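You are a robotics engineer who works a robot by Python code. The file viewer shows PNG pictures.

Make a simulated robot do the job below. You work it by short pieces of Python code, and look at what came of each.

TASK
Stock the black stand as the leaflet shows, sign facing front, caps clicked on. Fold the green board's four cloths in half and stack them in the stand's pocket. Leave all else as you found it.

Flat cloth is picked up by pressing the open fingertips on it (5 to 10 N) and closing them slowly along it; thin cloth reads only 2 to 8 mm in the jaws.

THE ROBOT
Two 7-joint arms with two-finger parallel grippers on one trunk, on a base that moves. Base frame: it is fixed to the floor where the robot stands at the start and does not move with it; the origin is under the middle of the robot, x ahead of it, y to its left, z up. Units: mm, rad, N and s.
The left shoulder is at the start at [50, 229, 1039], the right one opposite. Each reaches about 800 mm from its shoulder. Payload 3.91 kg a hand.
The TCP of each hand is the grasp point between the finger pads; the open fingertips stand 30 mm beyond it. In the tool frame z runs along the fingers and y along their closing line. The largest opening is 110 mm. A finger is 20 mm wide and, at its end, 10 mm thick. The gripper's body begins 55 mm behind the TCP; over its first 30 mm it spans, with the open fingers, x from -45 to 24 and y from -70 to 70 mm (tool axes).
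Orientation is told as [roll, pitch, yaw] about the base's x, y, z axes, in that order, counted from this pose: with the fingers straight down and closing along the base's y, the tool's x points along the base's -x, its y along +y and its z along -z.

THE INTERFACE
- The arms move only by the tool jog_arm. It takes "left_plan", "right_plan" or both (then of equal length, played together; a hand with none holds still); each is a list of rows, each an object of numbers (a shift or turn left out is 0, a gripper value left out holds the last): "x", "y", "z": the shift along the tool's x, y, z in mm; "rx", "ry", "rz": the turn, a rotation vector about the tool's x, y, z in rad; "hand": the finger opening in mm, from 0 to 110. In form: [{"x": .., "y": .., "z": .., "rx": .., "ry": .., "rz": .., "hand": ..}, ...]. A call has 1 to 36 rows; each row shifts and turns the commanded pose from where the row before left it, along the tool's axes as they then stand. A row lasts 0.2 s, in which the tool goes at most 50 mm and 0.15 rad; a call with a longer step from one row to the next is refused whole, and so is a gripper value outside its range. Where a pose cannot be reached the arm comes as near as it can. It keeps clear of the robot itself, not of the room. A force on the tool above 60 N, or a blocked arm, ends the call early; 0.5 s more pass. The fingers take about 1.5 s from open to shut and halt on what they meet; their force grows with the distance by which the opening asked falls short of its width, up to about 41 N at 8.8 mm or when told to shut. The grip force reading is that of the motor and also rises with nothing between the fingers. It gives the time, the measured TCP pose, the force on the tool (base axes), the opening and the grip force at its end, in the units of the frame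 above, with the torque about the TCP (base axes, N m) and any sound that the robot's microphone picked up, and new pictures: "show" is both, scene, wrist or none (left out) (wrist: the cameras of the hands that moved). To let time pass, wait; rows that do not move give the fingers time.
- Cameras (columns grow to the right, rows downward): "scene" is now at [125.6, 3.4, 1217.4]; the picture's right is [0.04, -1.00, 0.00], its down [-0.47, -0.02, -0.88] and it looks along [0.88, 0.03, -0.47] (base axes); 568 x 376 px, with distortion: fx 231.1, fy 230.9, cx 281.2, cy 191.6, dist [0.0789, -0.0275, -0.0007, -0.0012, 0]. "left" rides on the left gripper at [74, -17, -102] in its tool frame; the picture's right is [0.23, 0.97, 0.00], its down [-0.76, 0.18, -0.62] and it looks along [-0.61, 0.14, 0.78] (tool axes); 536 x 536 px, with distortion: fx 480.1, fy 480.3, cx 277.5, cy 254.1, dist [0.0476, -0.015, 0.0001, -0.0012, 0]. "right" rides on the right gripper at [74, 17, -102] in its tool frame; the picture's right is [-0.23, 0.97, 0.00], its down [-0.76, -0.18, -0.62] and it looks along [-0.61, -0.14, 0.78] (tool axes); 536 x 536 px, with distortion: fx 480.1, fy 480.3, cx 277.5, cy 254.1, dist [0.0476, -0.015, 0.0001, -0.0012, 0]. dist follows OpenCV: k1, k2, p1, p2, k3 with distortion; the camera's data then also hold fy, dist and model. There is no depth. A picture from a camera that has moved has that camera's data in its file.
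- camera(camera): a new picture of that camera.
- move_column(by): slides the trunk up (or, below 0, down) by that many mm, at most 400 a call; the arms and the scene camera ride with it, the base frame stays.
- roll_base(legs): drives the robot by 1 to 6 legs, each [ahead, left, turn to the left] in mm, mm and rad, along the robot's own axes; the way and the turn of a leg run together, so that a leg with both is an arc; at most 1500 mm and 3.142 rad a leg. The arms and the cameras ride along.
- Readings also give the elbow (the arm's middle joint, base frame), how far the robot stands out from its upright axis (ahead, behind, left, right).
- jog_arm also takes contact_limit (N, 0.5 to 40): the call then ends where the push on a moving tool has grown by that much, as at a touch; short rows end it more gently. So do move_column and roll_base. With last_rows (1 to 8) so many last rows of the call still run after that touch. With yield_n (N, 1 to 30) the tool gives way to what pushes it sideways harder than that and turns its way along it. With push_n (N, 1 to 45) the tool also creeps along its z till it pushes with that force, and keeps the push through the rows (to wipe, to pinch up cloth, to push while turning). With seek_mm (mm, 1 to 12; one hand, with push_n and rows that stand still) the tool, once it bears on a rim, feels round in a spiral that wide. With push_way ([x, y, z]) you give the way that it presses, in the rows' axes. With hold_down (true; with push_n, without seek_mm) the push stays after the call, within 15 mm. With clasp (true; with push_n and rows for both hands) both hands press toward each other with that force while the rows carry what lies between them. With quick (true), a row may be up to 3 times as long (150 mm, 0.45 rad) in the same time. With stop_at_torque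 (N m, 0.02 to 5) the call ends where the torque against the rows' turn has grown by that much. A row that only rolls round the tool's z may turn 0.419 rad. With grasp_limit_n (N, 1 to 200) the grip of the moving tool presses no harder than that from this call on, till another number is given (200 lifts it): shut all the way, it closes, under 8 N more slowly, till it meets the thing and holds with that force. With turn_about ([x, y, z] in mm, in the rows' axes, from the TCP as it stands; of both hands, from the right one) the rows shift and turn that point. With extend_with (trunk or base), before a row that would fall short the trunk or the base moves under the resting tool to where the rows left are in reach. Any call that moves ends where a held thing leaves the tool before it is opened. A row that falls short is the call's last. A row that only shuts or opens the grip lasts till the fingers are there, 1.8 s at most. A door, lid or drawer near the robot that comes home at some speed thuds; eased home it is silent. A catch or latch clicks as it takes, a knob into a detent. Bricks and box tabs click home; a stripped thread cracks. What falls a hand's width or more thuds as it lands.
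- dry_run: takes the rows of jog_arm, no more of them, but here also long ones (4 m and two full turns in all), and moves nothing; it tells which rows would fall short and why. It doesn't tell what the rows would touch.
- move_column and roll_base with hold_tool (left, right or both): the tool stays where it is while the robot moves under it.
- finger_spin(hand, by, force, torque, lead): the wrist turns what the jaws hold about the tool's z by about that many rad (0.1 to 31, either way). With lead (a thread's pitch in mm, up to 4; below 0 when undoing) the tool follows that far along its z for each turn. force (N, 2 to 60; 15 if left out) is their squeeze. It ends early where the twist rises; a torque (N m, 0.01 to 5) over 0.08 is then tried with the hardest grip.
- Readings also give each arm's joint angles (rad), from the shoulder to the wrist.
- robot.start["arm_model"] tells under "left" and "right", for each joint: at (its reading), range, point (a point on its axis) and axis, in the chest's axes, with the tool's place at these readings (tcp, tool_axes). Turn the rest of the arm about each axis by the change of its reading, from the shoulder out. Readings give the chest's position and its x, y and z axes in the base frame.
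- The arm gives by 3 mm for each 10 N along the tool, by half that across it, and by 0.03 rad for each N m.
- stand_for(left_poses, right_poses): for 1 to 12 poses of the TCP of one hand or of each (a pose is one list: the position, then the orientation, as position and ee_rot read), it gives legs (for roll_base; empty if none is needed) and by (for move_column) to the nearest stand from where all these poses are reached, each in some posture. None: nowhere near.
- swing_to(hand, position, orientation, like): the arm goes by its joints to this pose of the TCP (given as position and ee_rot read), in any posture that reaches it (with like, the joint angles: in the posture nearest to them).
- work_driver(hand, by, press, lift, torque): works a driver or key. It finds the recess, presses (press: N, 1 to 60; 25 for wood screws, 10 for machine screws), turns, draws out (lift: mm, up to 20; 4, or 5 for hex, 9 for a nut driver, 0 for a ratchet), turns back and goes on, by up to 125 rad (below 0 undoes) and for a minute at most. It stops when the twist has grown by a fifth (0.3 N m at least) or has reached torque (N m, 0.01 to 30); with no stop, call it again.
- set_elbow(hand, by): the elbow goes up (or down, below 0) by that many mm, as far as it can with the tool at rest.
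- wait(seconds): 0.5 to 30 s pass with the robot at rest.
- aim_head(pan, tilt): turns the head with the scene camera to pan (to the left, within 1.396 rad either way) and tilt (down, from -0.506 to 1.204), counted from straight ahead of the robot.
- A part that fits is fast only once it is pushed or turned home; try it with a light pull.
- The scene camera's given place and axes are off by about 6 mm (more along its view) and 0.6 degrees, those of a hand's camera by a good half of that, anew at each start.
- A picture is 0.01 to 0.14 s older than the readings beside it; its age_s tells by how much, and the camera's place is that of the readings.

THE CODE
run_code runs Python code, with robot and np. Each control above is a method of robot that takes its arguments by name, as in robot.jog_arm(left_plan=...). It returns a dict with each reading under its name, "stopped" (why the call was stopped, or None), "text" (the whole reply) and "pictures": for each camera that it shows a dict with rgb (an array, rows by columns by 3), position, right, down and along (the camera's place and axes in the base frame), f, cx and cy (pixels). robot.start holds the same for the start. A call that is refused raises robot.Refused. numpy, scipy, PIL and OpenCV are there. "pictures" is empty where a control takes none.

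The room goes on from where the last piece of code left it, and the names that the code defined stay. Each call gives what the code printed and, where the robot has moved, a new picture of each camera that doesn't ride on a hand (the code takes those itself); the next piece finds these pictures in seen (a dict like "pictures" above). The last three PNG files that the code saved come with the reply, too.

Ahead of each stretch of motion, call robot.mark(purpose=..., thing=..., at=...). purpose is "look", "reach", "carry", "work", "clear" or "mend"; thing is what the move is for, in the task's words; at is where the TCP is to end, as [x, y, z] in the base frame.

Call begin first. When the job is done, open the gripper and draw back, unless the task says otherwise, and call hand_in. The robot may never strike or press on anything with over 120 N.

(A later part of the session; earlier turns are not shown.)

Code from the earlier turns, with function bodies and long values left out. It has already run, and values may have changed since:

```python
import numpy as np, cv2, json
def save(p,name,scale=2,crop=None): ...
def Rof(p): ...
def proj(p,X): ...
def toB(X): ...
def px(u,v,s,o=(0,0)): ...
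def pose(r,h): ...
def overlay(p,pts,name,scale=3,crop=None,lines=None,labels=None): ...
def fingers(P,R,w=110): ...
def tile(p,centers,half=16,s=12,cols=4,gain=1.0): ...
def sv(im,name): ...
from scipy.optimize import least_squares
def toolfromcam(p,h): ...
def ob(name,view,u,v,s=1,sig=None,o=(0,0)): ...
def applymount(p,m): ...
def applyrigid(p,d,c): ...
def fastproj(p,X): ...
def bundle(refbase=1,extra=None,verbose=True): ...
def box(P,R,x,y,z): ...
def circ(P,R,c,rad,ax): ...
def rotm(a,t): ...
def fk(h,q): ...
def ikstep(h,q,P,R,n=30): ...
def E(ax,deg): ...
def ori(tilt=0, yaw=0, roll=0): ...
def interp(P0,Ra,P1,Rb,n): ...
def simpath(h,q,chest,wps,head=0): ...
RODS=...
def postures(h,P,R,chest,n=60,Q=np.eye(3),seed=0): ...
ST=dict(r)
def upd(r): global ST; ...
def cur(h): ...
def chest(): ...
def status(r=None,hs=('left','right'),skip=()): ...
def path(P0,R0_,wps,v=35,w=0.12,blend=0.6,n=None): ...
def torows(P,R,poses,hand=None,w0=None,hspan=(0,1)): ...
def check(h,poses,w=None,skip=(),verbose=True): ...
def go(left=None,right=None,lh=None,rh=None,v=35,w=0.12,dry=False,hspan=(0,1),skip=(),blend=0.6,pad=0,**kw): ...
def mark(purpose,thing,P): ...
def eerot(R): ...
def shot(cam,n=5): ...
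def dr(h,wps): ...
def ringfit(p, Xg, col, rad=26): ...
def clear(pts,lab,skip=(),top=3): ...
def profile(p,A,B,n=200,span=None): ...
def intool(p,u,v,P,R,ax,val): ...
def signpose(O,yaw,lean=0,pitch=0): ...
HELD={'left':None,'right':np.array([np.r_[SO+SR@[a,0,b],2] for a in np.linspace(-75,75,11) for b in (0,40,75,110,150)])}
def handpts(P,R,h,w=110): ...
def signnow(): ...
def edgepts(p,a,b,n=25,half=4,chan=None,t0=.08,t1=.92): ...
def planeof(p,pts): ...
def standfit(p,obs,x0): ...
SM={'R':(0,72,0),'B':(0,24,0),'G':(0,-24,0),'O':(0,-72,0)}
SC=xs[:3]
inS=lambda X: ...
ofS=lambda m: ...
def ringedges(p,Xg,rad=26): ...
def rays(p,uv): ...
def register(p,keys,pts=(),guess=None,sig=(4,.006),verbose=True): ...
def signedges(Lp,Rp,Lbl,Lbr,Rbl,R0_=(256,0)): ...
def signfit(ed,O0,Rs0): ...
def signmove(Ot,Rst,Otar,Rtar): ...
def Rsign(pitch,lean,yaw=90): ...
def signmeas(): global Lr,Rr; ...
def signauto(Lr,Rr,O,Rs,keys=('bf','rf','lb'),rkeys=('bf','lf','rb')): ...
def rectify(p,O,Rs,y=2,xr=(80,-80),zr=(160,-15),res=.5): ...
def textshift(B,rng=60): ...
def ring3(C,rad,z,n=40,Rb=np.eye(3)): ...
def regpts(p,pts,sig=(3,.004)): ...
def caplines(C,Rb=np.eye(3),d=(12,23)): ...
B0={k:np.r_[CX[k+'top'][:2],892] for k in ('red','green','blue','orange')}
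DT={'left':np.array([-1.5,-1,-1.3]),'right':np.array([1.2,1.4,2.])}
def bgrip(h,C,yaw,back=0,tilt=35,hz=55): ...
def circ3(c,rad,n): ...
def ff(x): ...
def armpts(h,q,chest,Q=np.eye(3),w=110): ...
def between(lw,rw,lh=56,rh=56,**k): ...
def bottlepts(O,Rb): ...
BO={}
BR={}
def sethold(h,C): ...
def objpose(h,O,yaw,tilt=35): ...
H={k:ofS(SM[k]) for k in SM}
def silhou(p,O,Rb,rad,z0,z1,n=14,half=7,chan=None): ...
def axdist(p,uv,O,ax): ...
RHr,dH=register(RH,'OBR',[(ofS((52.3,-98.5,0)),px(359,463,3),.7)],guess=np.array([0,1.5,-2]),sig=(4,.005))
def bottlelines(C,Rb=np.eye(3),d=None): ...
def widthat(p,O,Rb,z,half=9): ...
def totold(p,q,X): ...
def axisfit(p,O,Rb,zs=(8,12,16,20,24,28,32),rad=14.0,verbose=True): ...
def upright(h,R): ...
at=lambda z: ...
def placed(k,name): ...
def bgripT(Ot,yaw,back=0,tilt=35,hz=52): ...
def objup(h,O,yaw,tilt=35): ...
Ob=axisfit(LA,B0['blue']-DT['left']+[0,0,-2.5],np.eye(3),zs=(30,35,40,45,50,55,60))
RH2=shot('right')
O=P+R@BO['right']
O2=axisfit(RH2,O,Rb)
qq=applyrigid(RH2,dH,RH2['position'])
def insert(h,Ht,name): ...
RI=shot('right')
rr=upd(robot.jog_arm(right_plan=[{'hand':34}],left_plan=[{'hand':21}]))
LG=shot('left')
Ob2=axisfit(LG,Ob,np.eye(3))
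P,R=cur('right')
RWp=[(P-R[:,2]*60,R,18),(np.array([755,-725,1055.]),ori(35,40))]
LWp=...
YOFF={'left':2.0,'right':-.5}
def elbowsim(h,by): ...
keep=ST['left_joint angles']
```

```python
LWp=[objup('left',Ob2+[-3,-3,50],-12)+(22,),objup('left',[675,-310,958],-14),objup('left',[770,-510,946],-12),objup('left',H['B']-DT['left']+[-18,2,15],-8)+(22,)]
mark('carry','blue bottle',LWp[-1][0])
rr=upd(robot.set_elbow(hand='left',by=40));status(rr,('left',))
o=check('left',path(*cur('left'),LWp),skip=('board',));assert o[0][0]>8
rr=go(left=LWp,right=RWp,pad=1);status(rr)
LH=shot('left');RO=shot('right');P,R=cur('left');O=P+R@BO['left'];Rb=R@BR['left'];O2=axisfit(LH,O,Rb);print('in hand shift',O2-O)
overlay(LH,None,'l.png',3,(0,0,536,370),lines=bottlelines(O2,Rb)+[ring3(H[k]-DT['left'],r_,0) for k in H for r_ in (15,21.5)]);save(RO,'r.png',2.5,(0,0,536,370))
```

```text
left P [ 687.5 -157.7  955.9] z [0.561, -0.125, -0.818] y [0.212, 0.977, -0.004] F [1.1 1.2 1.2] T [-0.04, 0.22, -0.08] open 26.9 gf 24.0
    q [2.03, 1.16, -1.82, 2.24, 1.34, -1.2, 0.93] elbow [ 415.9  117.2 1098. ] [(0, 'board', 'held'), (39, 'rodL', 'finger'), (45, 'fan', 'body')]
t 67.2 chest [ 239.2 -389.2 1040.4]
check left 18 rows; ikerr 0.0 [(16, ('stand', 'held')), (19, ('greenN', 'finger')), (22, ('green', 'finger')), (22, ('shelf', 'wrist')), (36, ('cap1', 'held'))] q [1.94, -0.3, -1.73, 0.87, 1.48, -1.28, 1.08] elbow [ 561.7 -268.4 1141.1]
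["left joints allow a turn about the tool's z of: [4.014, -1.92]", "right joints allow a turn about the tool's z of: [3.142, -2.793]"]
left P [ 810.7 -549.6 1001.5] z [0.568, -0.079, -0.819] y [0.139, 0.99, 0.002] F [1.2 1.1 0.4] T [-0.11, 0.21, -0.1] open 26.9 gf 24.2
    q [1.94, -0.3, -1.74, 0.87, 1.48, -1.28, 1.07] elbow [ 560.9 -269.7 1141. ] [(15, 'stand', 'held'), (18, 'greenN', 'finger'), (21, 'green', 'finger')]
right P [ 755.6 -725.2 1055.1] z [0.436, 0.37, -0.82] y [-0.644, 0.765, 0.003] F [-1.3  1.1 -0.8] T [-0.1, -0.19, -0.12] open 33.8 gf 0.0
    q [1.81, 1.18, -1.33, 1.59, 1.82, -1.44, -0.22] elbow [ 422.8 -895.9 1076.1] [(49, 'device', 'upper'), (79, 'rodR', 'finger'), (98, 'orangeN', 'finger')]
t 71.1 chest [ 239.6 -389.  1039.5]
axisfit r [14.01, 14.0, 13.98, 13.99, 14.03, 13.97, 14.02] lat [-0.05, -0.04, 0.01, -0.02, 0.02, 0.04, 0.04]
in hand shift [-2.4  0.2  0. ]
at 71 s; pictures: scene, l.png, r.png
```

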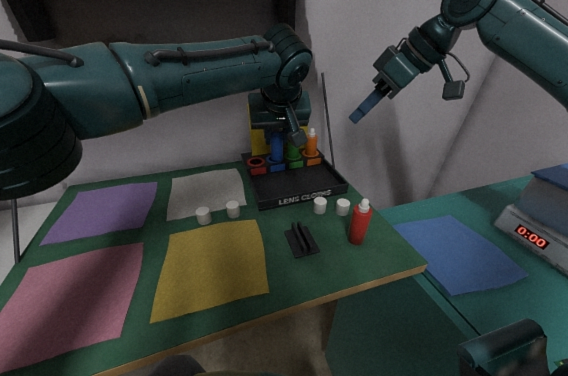

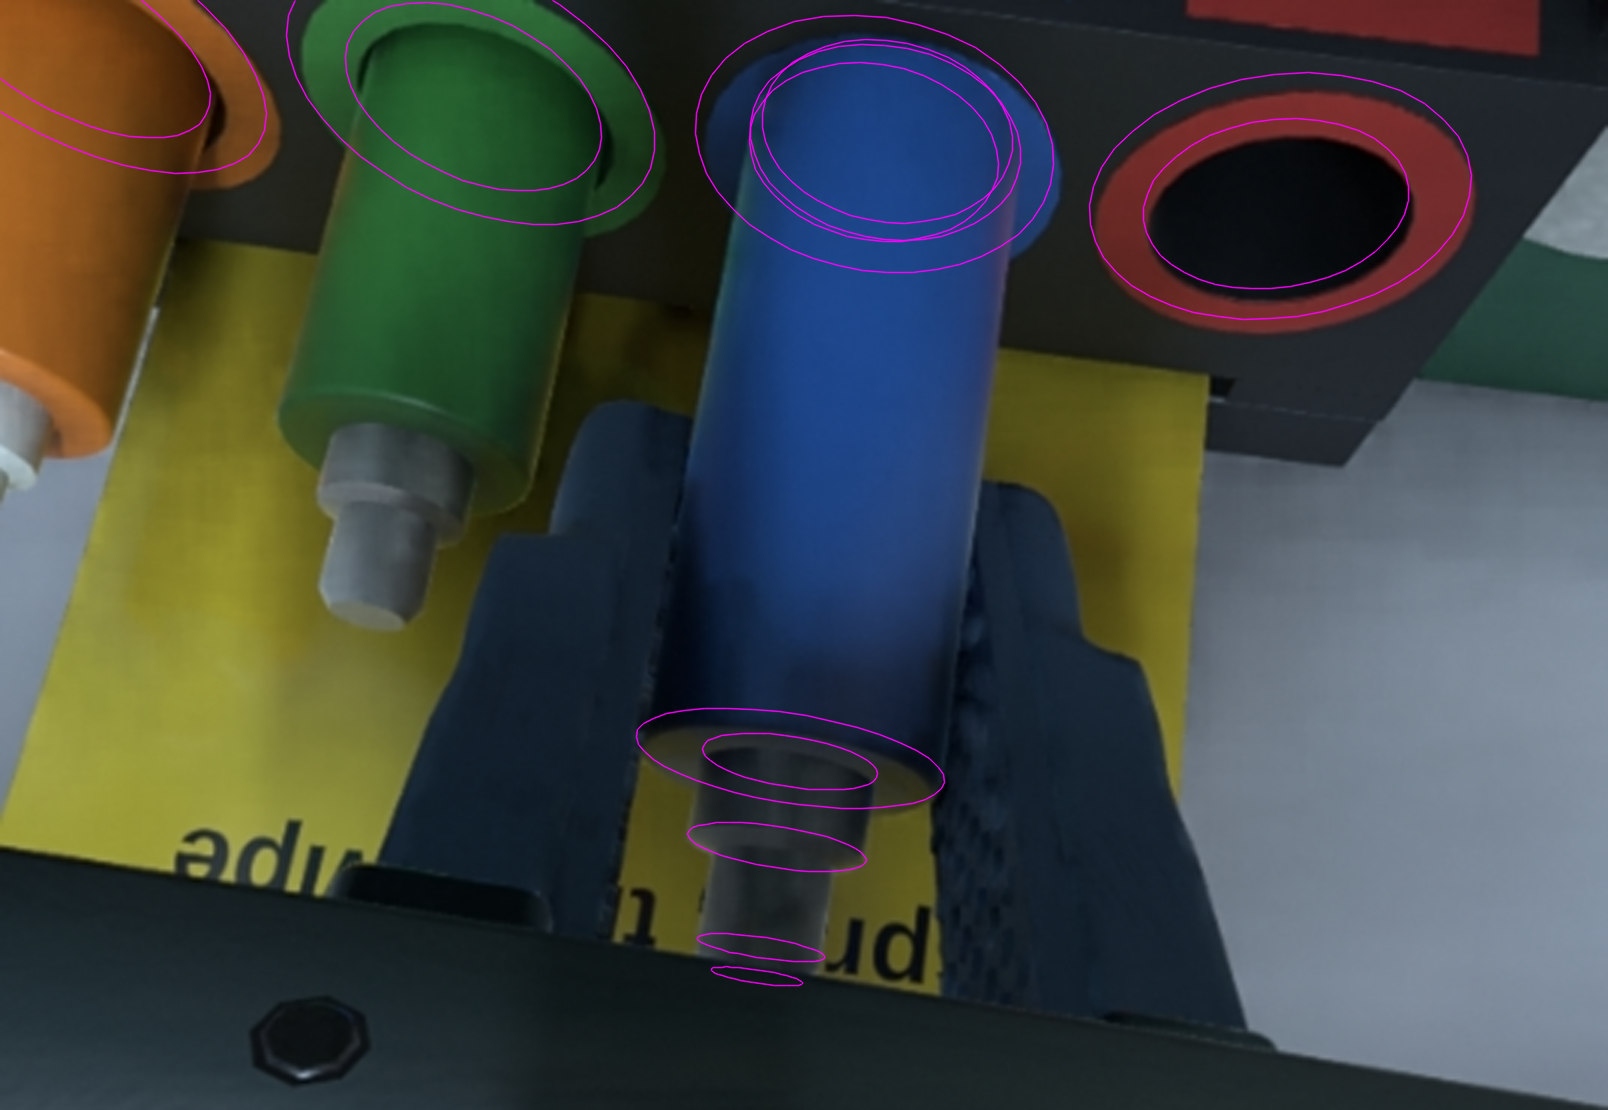

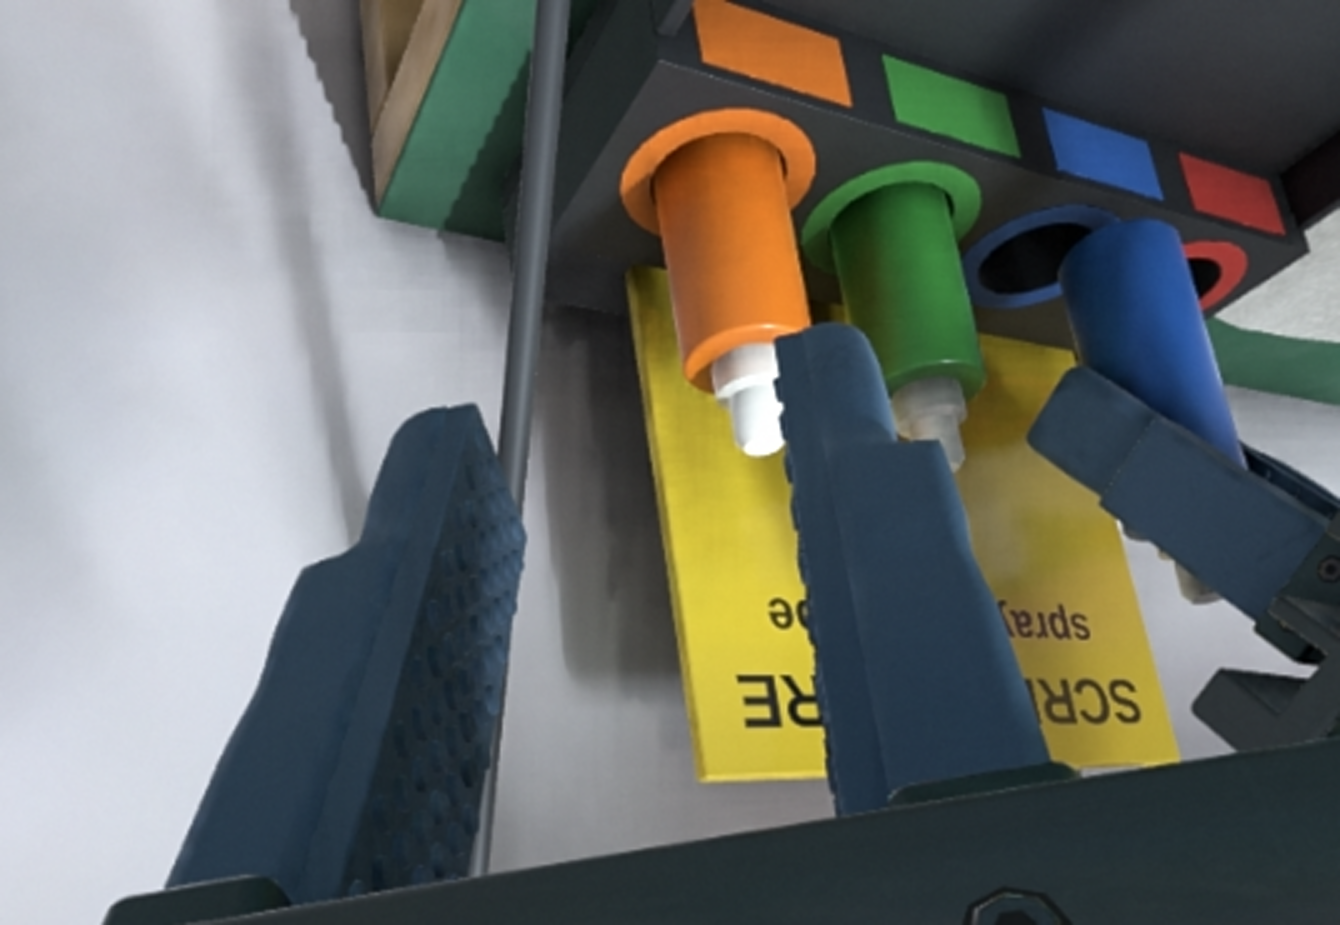

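```python
def outer(p,k,a0,a1,n=20,guess=np.zeros(3),r0=18.5,r1=25):
    out=[];im=p['rgb'].astype(np.float32);sat=im.max(2)-im.min(2);C=ofS(SM[k])+guess
    for a in np.radians(np.linspace(a0,a1,n)):
        rr_=np.arange(r0,r1,.1);uv=proj(p,np.c_[C[0]+rr_*np.cos(a),C[1]+rr_*np.sin(a),np.full(len(rr_),C[2])]).astype(np.float32)
        if uv.min()<1: continue
        s=cv2.remap(sat,uv[None,:,0],uv[None,:,1],cv2.INTER_LINEAR)[0];hi=s[:8].mean();lo=s[-5:].mean()
        if hi-lo<20: continue
        out.append(uv[np.argmax(s<(hi+lo)/2)])
    return out
def register2(p,arcs,pts,d0=np.zeros(6),sig=(4,.005),it=2):
    d=np.array(d0,float)
    for _ in range(it):
        q=applyrigid(p,d,p['position']);AR=[(k,outer(q,k,a0,a1)) for k,a0,a1 in arcs];AR=[(k,rays(p,e)) for k,e in AR if len(e)>2]
        def f(x):
            q=applyrigid(p,x*[1,1,1,.001,.001,.001],p['position']);res=[x[:3]/sig[0],x[3:]*.001/sig[1]]
            for k,dd in AR:
                D=dd@Rof(q);X=q['position']+D*((SC[2]-q['position'][2])/D[:,2])[:,None];res.append((np.linalg.norm(X-ofS(SM[k]),axis=1)-21.55)/.4)
            for X,uv,s in pts: res.append((fastproj(q,np.array(X))-uv)/s)
            return np.concatenate(res)
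        s=least_squares(f,d*[1,1,1,1000,1000,1000],loss='cauchy',f_scale=1.5);d=s.x*[1,1,1,.001,.001,.001]
    print('reg2',s.x,[(k,len(e)) for k,e in AR],'rms %.2f'%np.sqrt(np.median(s.fun**2)),np.round(s.fun[len(s.fun)-2*len(pts):],1));return applyrigid(p,d,p['position']),d
LHr,dLH=register2(LH,[('R',0,340),('B',100,270),('G',90,270),('O',60,120)],[(ofS((51.8,100.3,0)),px(1345,466,3),.7)],d0=[-3,-1.5,-2,0,0,0])
ROr,dRO=register2(RO,[('B',190,360),('G',150,260),('O',130,290),('R',80,170)],[(ofS((-26.5,-98.8,0)),px(659,59,2.5),.7),(ofS((-26.3,100,0)),px(1309,250,2.5),.7)],d0=dH)
Otrue=LHr['position']+Rof(LHr).T@Rof(LH)@(O2-LH['position']);Rbt=Rof(LHr).T@Rof(LH)@Rb
print('from left',Otrue-H['B'],np.round(Rbt[:,2],3).tolist());print('right view',[widthat(ROr,Otrue,Rbt,z) for z in (4,8,12,16,20)])
overlay(ROr,None,'r.png',6,(360,50,536,250),lines=bottlelines(Otrue,Rbt)+[ring3(H[k],r_,0) for k in H for r_ in (15,21.5)])
```

```text
reg2 [-3.6 -2.9 -1.9  2.8 -0.5  2.2] [('R', 20), ('B', 20), ('G', 9), ('O', 20)] rms 0.16 [ 2.1 -0.1]
reg2 [ 1.4 -1.8  1.  -4.2 11.9 -1.7] [('B', 9), ('G', 20), ('O', 20), ('R', 20)] rms 0.17 [3.4 0.2 1.7 0.7]
from left [-22.7   0.5  13.7] [-0.0, -0.008, 1.0]
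right view [([13.34, 14.58], np.float64(13.96)), ([13.38, 13.94], np.float64(13.66)), ([13.38, 14.98], np.float64(14.18)), ([13.37, 14.85], np.float64(14.11)), ([13.33, 15.78], np.float64(14.55))]
at 71 s; pictures: r.png
```

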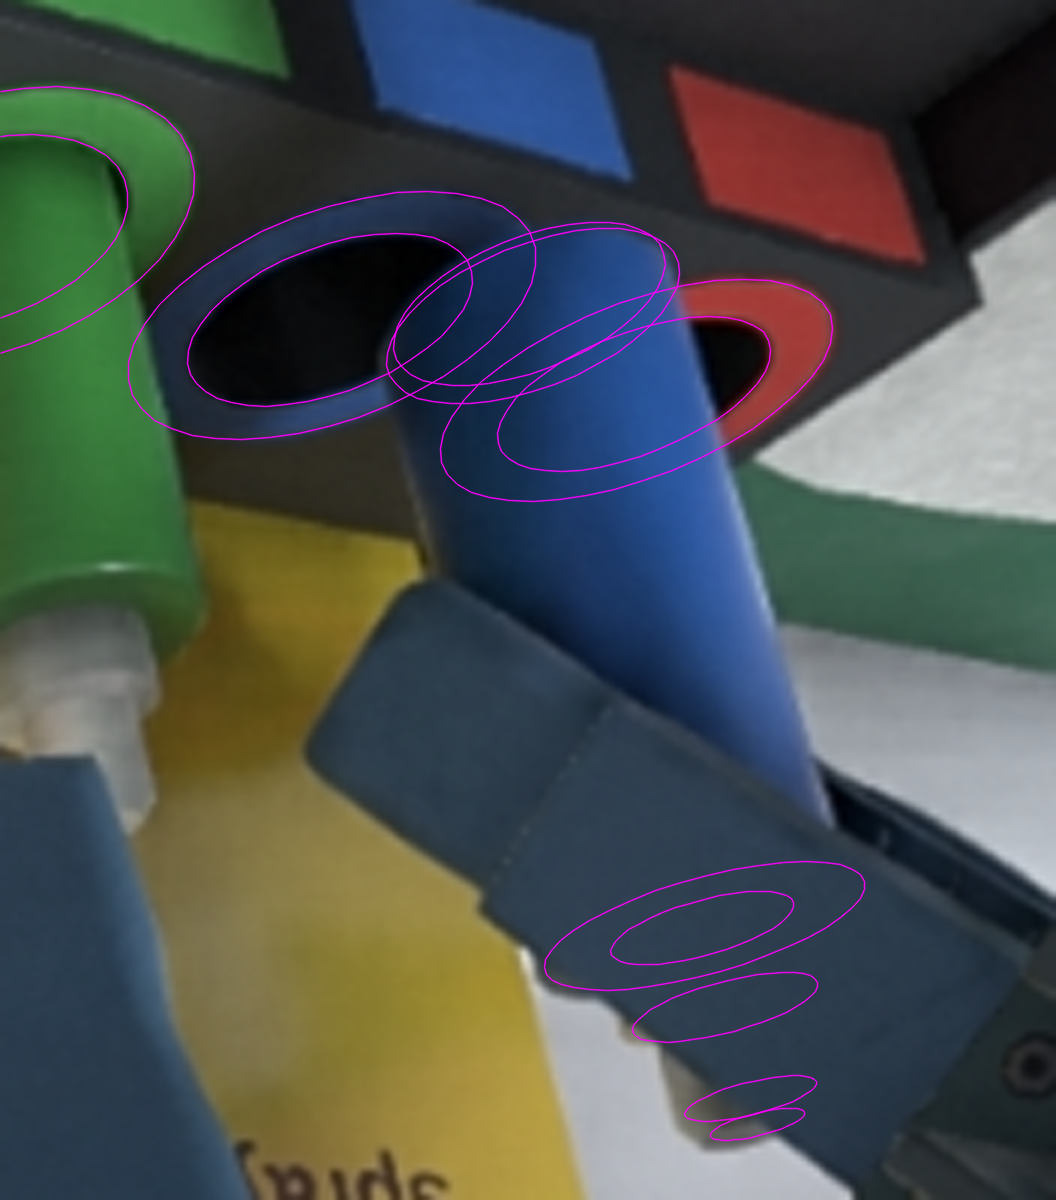

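```python
P,R=cur('left');BO['left']=R.T@(O2+[.7,-.1,0]-P)
d=insert('left',totold(LH,LHr,H['B']),'blue bottle')
LI=shot('left');save(LI,'l.png',2,(0,0,536,370))
def bgripT(h,Ot,yaw,back=0,tilt=35,hz=52):
    R=ori(tilt,yaw);return np.array(Ot,float)+[0,0,hz]-R[:,2]*(14+back)-R[:,1]*YOFF[h],R
if d[2]<-19:
    HELD['left']=None;placed('B','blue');P,R=cur('left');Or=B0['red']+[2.5,1.5,0]
    LWp=[(P-R[:,2]*60,R,18),(np.array([640,-555,1045.]),ori(35,-25)),(np.array([560,-585,1040.]),ori(35,-38)),bgripT('left',Or,-40,60)+(25,)]
    go(left=LWp,dry=True,lh=34);between(LWp+[bgripT('left',Or,-40)],None,50,34);print(dr('left',LWp+[bgripT('left',Or,-40)]))
    check('left',path(*LWp[-1][:2],[bgripT('left',Or,-40)]),w=50)
```

```text
err [ 0.4 -0.1  4.4]
STOPPED: stopped in row 11 (left hand): the force on the tool changed by as much as was asked; the commanded pose now lies on the row's line, as far along as the tool got
["left joints allow a turn about the tool's z of: [4.014, -1.92]", "stopped in row 11 (left hand): the force on the tool changed by as much as was asked; the commanded pose now lies on the row's line, as far along as the tool got"]
left P [ 832.6 -549.6  964.5] z [0.569, -0.084, -0.818] y [0.139, 0.99, -0.006] F [-0.1 -0.1  0.2] T [0.01, -0.04, 0.01] open 26.9 gf 23.9
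    q [1.86, -0.33, -1.78, 0.78, 1.46, -1.2, 1.04] elbow [ 565.6 -278.4 1116.9] [(-21, 'stand', 'held'), (5, 'sign', 'finger'), (9, 'board', 'held')]
t 75.1 chest [ 239.2 -389.1 1040.3]
depth [ -0.1   0.1 -23.2]
check left 14 rows; ikerr 0.0 [(1, ('blue', 'finger')), (7, ('green', 'finger')), (8, ('blueN', 'finger')), (9, ('sign', 'finger')), (15, ('greenN', 'finger'))] q [2.14, -0.2, -1.53, 1.77, 1.5, -1.23, 1.39] elbow [ 540.8 -239.9 1203. ]
every row is in reach
between arms (92, 0, 'body', 'finger')
every row is in reach
check left 4 rows; ikerr 0.0 [(9, ('red', 'finger')), (17, ('redN', 'finger')), (35, ('board', 'finger')), (44, ('cap4', 'finger')), (45, ('holder', 'finger'))] q [2.05, -0.27, -1.65, 1.68, 1.4, -1.15, 1.39] elbow [ 549.7 -261.  1174.8]
at 75 s; pictures: scene, l.png
```

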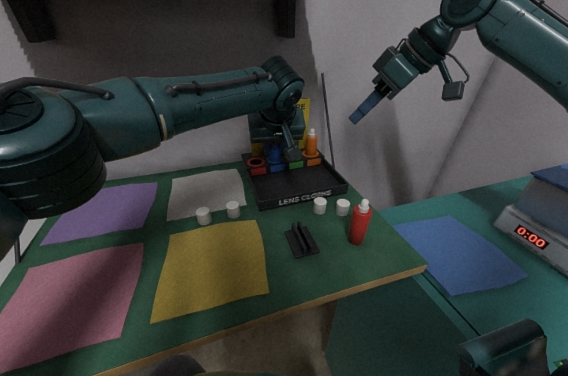

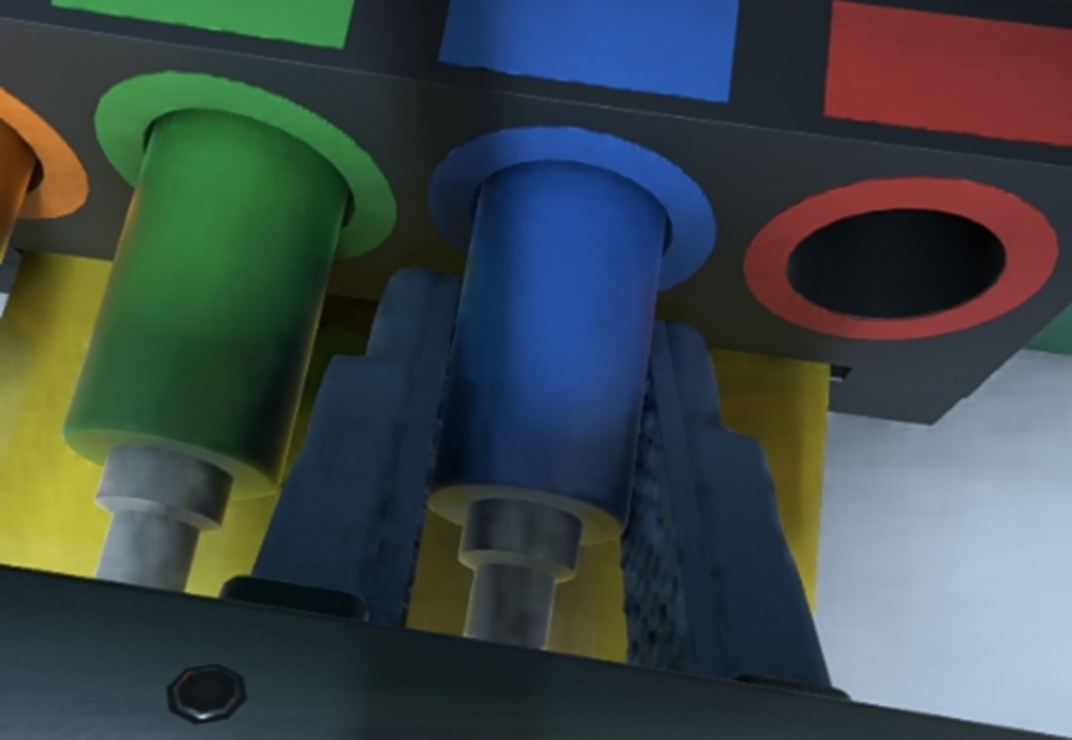

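```python
mark('clear','blue bottle',LWp[0][0])
rr=upd(robot.jog_arm(left_plan=[{'hand':34}]))
mark('reach','red bottle',LWp[-1][0])
rr=go(left=LWp,lh=50,hspan=(.45,1));status(rr,('left',));print(ST['stands out'])
LA=shot('left');Or2=axisfit(LA,Or,np.eye(3),zs=(30,35,40,45,50,55,60));print(Or2,Or)
overlay(LA,None,'l.png',2.5,(0,0,536,370),lines=bottlelines(Or2))
```

```text
["left joints allow a turn about the tool's z of: [4.363, -1.571]"]
left P [ 535.9 -594.4 1004.8] z [0.439, -0.367, -0.82] y [0.643, 0.766, 0.002] F [-0.1 -0.3  1. ] T [0.07, 0.07, 0.03] open 49.9 gf 0.1
    q [2.11, -0.2, -1.51, 1.77, 1.48, -1.27, 1.38] elbow [ 546.1 -240.9 1193.8] [(26, 'redN', 'finger'), (31, 'red', 'finger'), (66, 'holder', 'finger')]
t 78.9 chest [ 239.4 -388.9 1039.2]
[550.0, 300.0, 300.0, 570.0]
axisfit r [15.75, 12.96, 12.92, 14.39, 13.36, 13.46, 14.16] lat [0.33, -1.14, -0.99, 0.42, -0.64, -0.8, -1.68]
[ 589.3 -633.5  892. ] [ 569.4 -619.8  892. ]
at 80 s; pictures: scene, l.png
```

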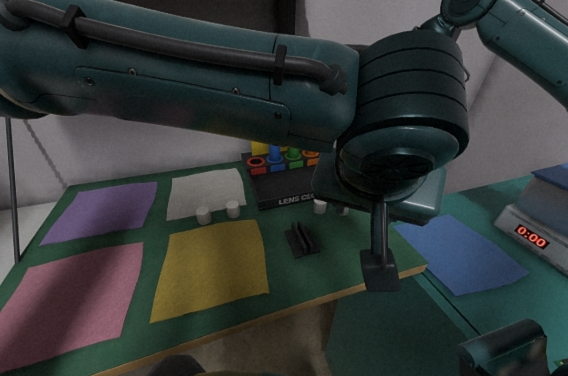

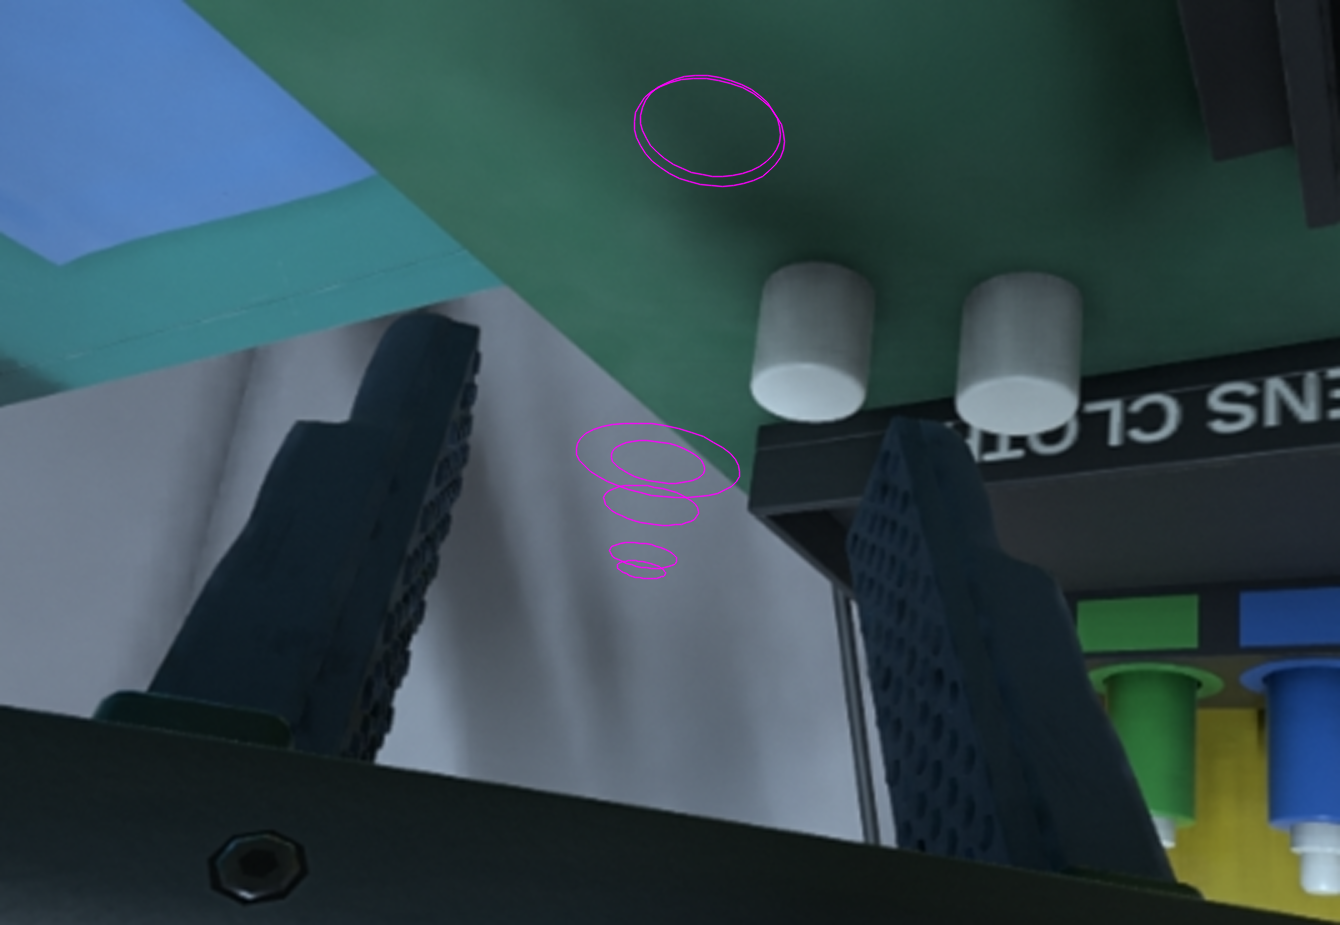

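```python
print(rr['text'])
S=shot('scene');im=np.clip(255*(S['rgb']/255.)**(1/1.3),0,255).astype(np.uint8);save({'rgb':im},'s.png',3)
RA=shot('right');save(RA,'r.png',1.8);LA=shot('left');save(LA,'l.png',1.8)
for P,R in path(*pose({'left_position':toB([832.6,-549.6,964.5]),'left_ee_rot':eerot(ori(35,-8))},'left'),LWp):
    pts,lab=handpts(P,R,'left',50);print(P,clear(pts,lab,top=1,skip=('blue','blueN','green','greenN','sign')), 'cam',pts[-2,:3])
```

```text
time: 78.9
left_position: [688.8, -407.4, 1004.8]
left_ee_rot: [0.002, -0.609, -0.396]
left_contact_force: [0.0, -0.3, 1.0]
left_wrist_torque: [0.04, 0.09, 0.03]
left_opening: 49.9
left_gripper_force: 0.1
left_joint angles: [2.11, -0.201, -1.506, 1.766, 1.478, -1.269, 1.384]
left_elbow: [593.1, -67.0, 1193.8]
right_position: [937.5, -466.4, 1055.1]
right_ee_rot: [0.004, -0.609, 1.0]
right_contact_force: [-1.5, 0.6, -0.8]
right_wrist_torque: [-0.02, -0.19, -0.1]
right_opening: 33.8
right_gripper_force: 0.1
right_joint angles: [1.808, 1.175, -1.328, 1.592, 1.824, -1.436, -0.215]
right_elbow: [672.0, -729.1, 1075.9]
left joints allow a turn about the tool's z of: [4.363, -1.571]
trunk travel left (down, up): [-260.0, 243.0]
robot x, y, heading: [343.0, -300.1, 0.307]
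stands out: [550.0, 300.0, 300.0, 570.0]
chest position: [344.5, -299.8, 1039.2]
chest axes: [[0.9536, 0.3011, 0.0], [-0.3011, 0.9536, 0.0], [0.0, 0.0, 1.0]]
head pan, tilt: [-0.298, 0.649]
[ 828.6 -549.   970.3] [(19, 'stand', 'finger')] cam [ 698.7 -548.9 1014.5]
[ 820.6 -547.8  981.8] [(31, 'stand', 'finger')] cam [ 690.7 -547.7 1026. ]
[ 810.5 -546.3  996.3] [(30, 'shelf', 'wrist')] cam [ 680.6 -546.1 1040.4]
[ 798.  -545.2 1009.9] [(17, 'shelf', 'wrist')] cam [ 668.1 -544.1 1054. ]
[ 771.6 -546.3 1018.9] [(16, 'shelf', 'wrist')] cam [ 641.8 -539.5 1063. ]
[ 738.  -548.5 1025.6] [(33, 'shelf', 'wrist')] cam [ 608.9 -533.6 1069.7]
[ 704.4 -550.7 1032.2] [(58, 'shelf', 'wrist')] cam [ 576.5 -527.8 1076.4]
[ 670.8 -553.  1038.9] [(85, 'shelf', 'flange')] cam [ 544.6 -522.1 1083.1]
[ 637.5 -557.5 1043.5] [(75, 'redN', 'finger')] cam [ 513.8 -518.  1087.7]
[ 605.2 -568.  1042.8] [(47, 'redN', 'finger')] cam [ 485.4 -518.  1087. ]
[ 573.9 -579.8 1040.1] [(32, 'redN', 'finger')] cam [ 458.9 -519.4 1084.3]
[ 552.  -588.  1028.3] [(28, 'redN', 'finger')] cam [ 440.3 -521.7 1072.5]
[ 541.1 -592.  1012.5] [(25, 'redN', 'finger')] cam [ 430.5 -524.  1056.7]
[ 535.6 -594.  1004.6] [(27, 'redN', 'finger')] cam [ 425.5 -525.1 1048.8]
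at 80 s; pictures: s.png, r.png, l.png
```

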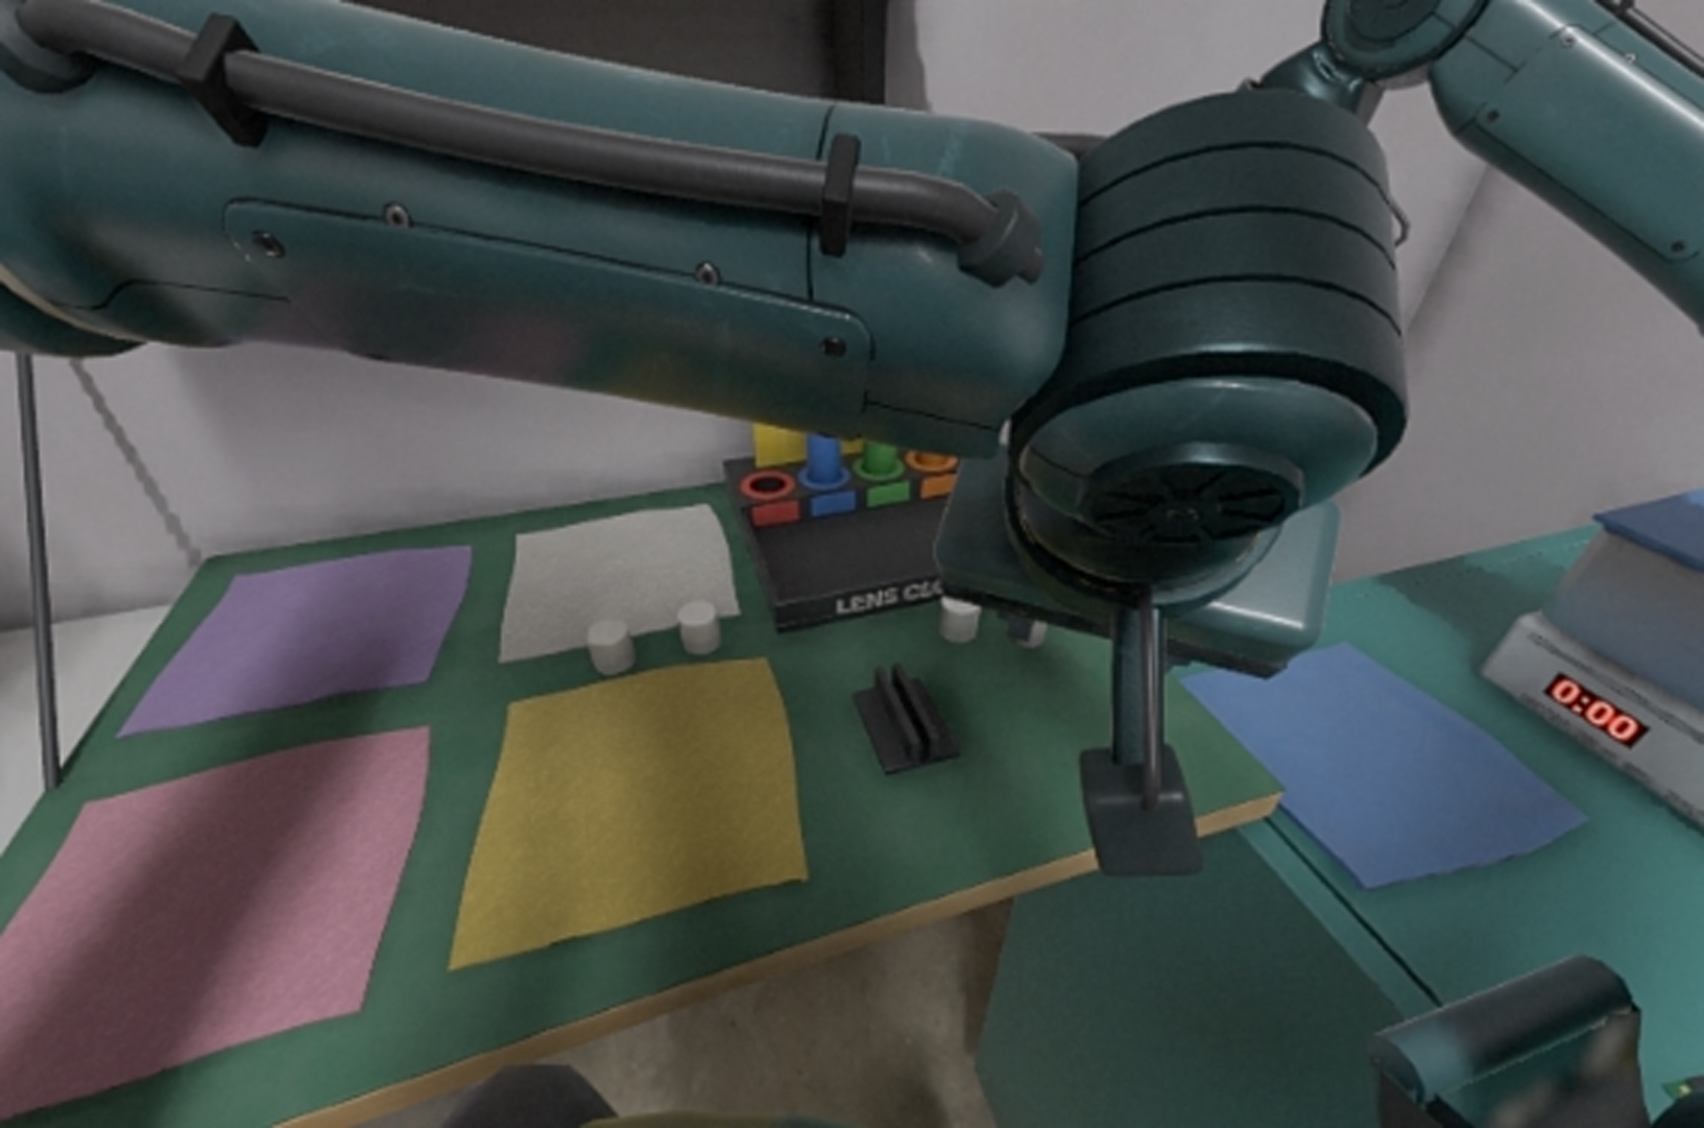

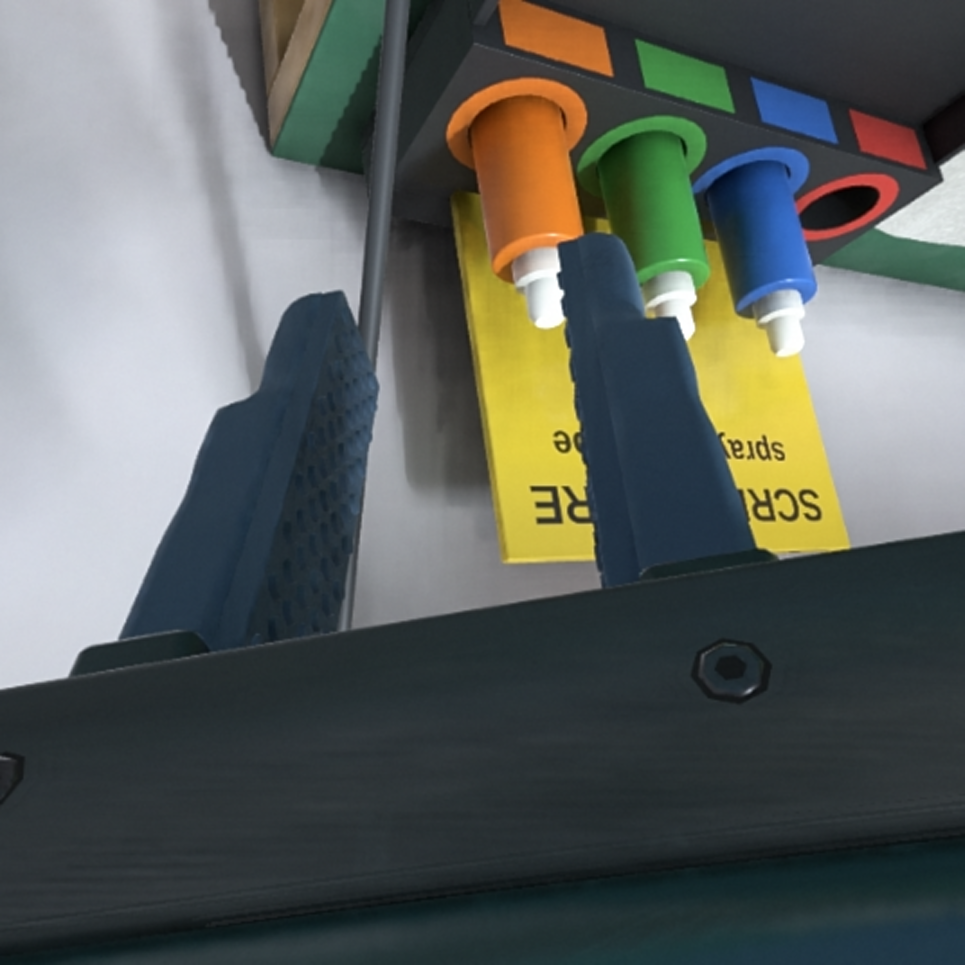

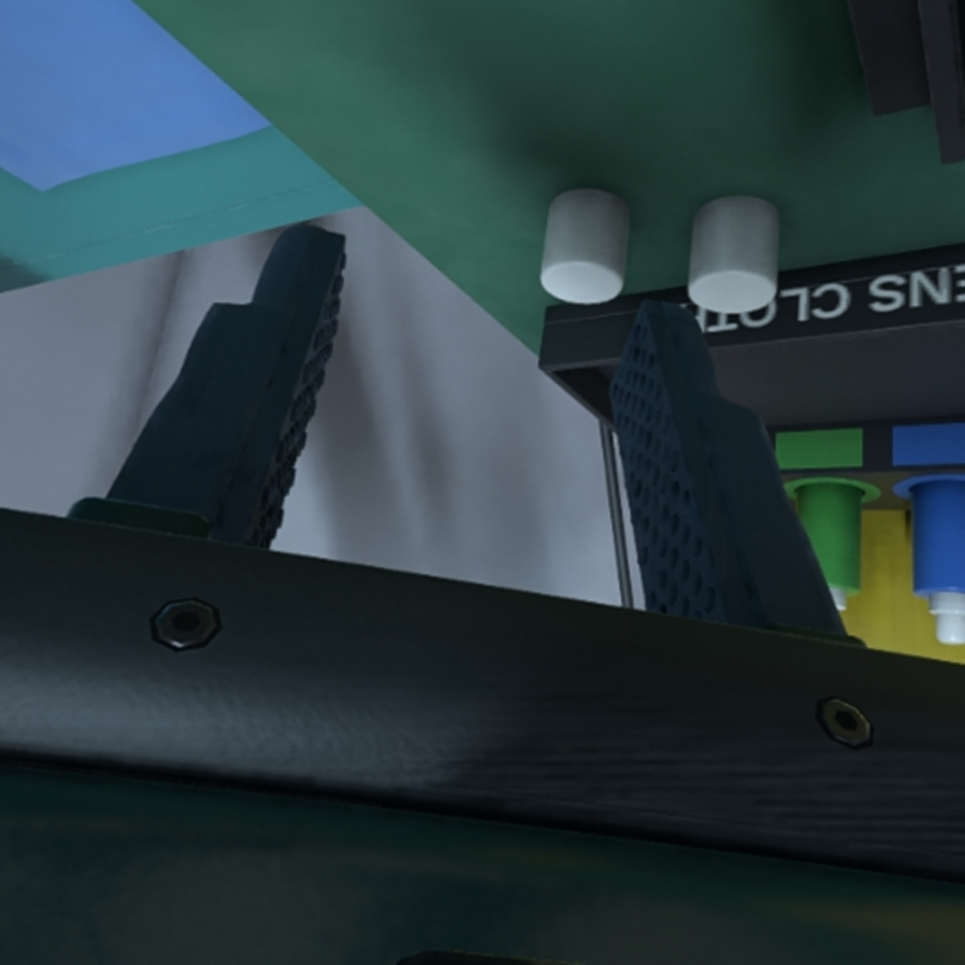

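```python
mark('mend','red bottle',cur('left')[0])
rr=upd(robot.aim_head(pan=-1.15,tilt=0.75));status(rr,())
S=shot('scene');im=np.clip(255*(S['rgb']/255.)**(1/1.3),0,255).astype(np.uint8);save({'rgb':im},'s.png',3)
```

```text
t 81.3 chest [ 239.4 -388.9 1039.2]
at 81 s; pictures: scene, s.png
```

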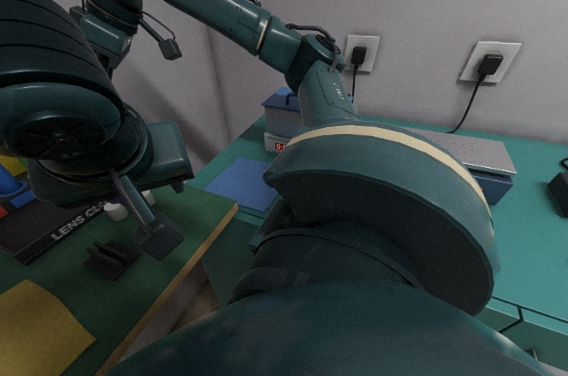

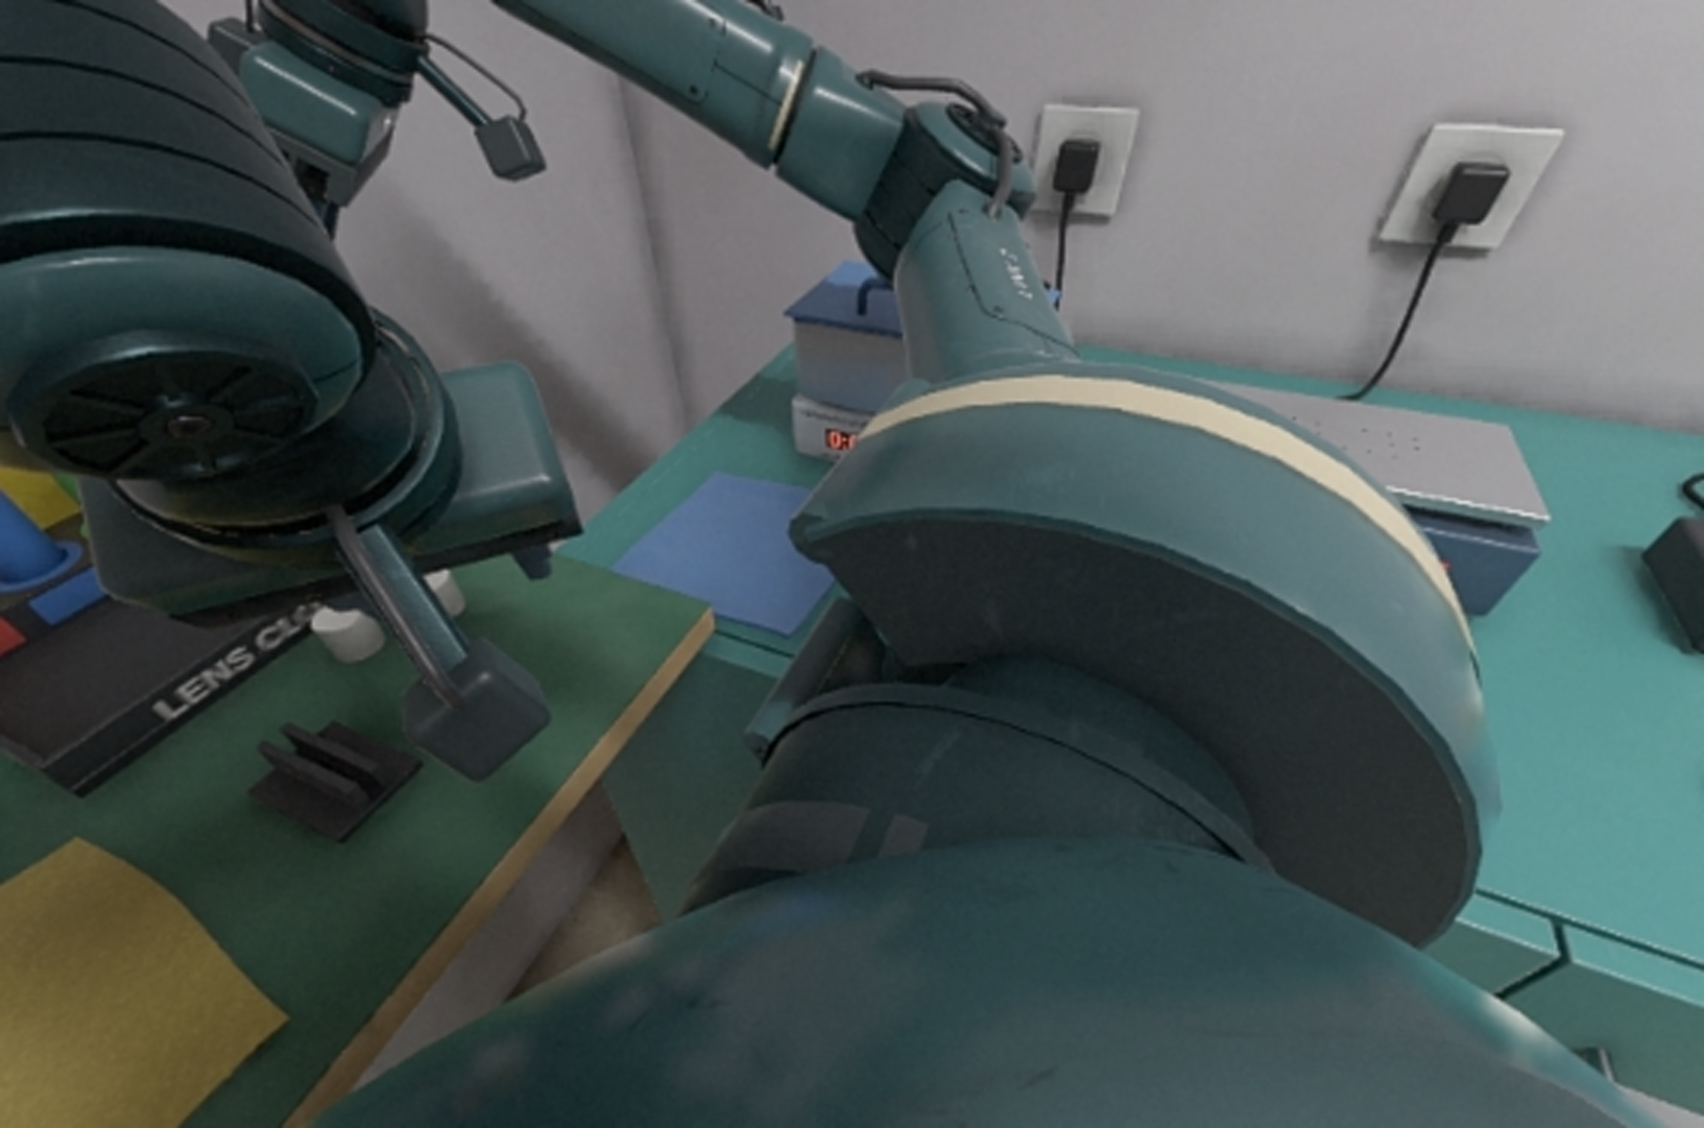

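```python
RODS.pop('red');RODS.pop('redN')
LWp=[(np.array([520,-630,1010.]),ori(28,-105))]
go(left=LWp,dry=True);between(LWp,None,50,34)
mark('mend','red bottle',LWp[-1][0])
rr=go(left=LWp);status(rr,('left',))
LA=shot('left');sv(cv2.resize(LA['rgb'][:370][::-1,::-1],None,fx=2.5,fy=2.5,interpolation=cv2.INTER_CUBIC),'l.png')
```

```text
check left 12 rows; ikerr 0.0 [(67, ('holder', 'finger')), (84, ('board', 'finger')), (85, ('shelf', 'upper')), (96, ('cap4', 'finger'))] q [1.82, -0.24, -1.34, 1.46, 1.84, -1.27, -0.09] elbow [ 575.1 -251.  1117.5]
every row is in reach
between arms (96, 0, 'cam', 'upper')
["left joints allow a turn about the tool's z of: [2.793, -3.491]"]
left P [ 520.1 -630.4 1009.8] z [-0.124, -0.456, -0.881] y [0.965, -0.262, 0.0] F [-1.1 -0.9  2.4] T [0.23, -0.11, 0.07] open 49.9 gf 0.0
    q [1.81, -0.24, -1.34, 1.46, 1.83, -1.28, -0.09] elbow [ 576.2 -251.4 1113.9] [(88, 'board', 'finger'), (104, 'cap4', 'finger'), (104, 'shelf', 'upper')]
t 84.2 chest [ 239.4 -388.8 1040. ]
at 84 s; pictures: scene, l.png
```

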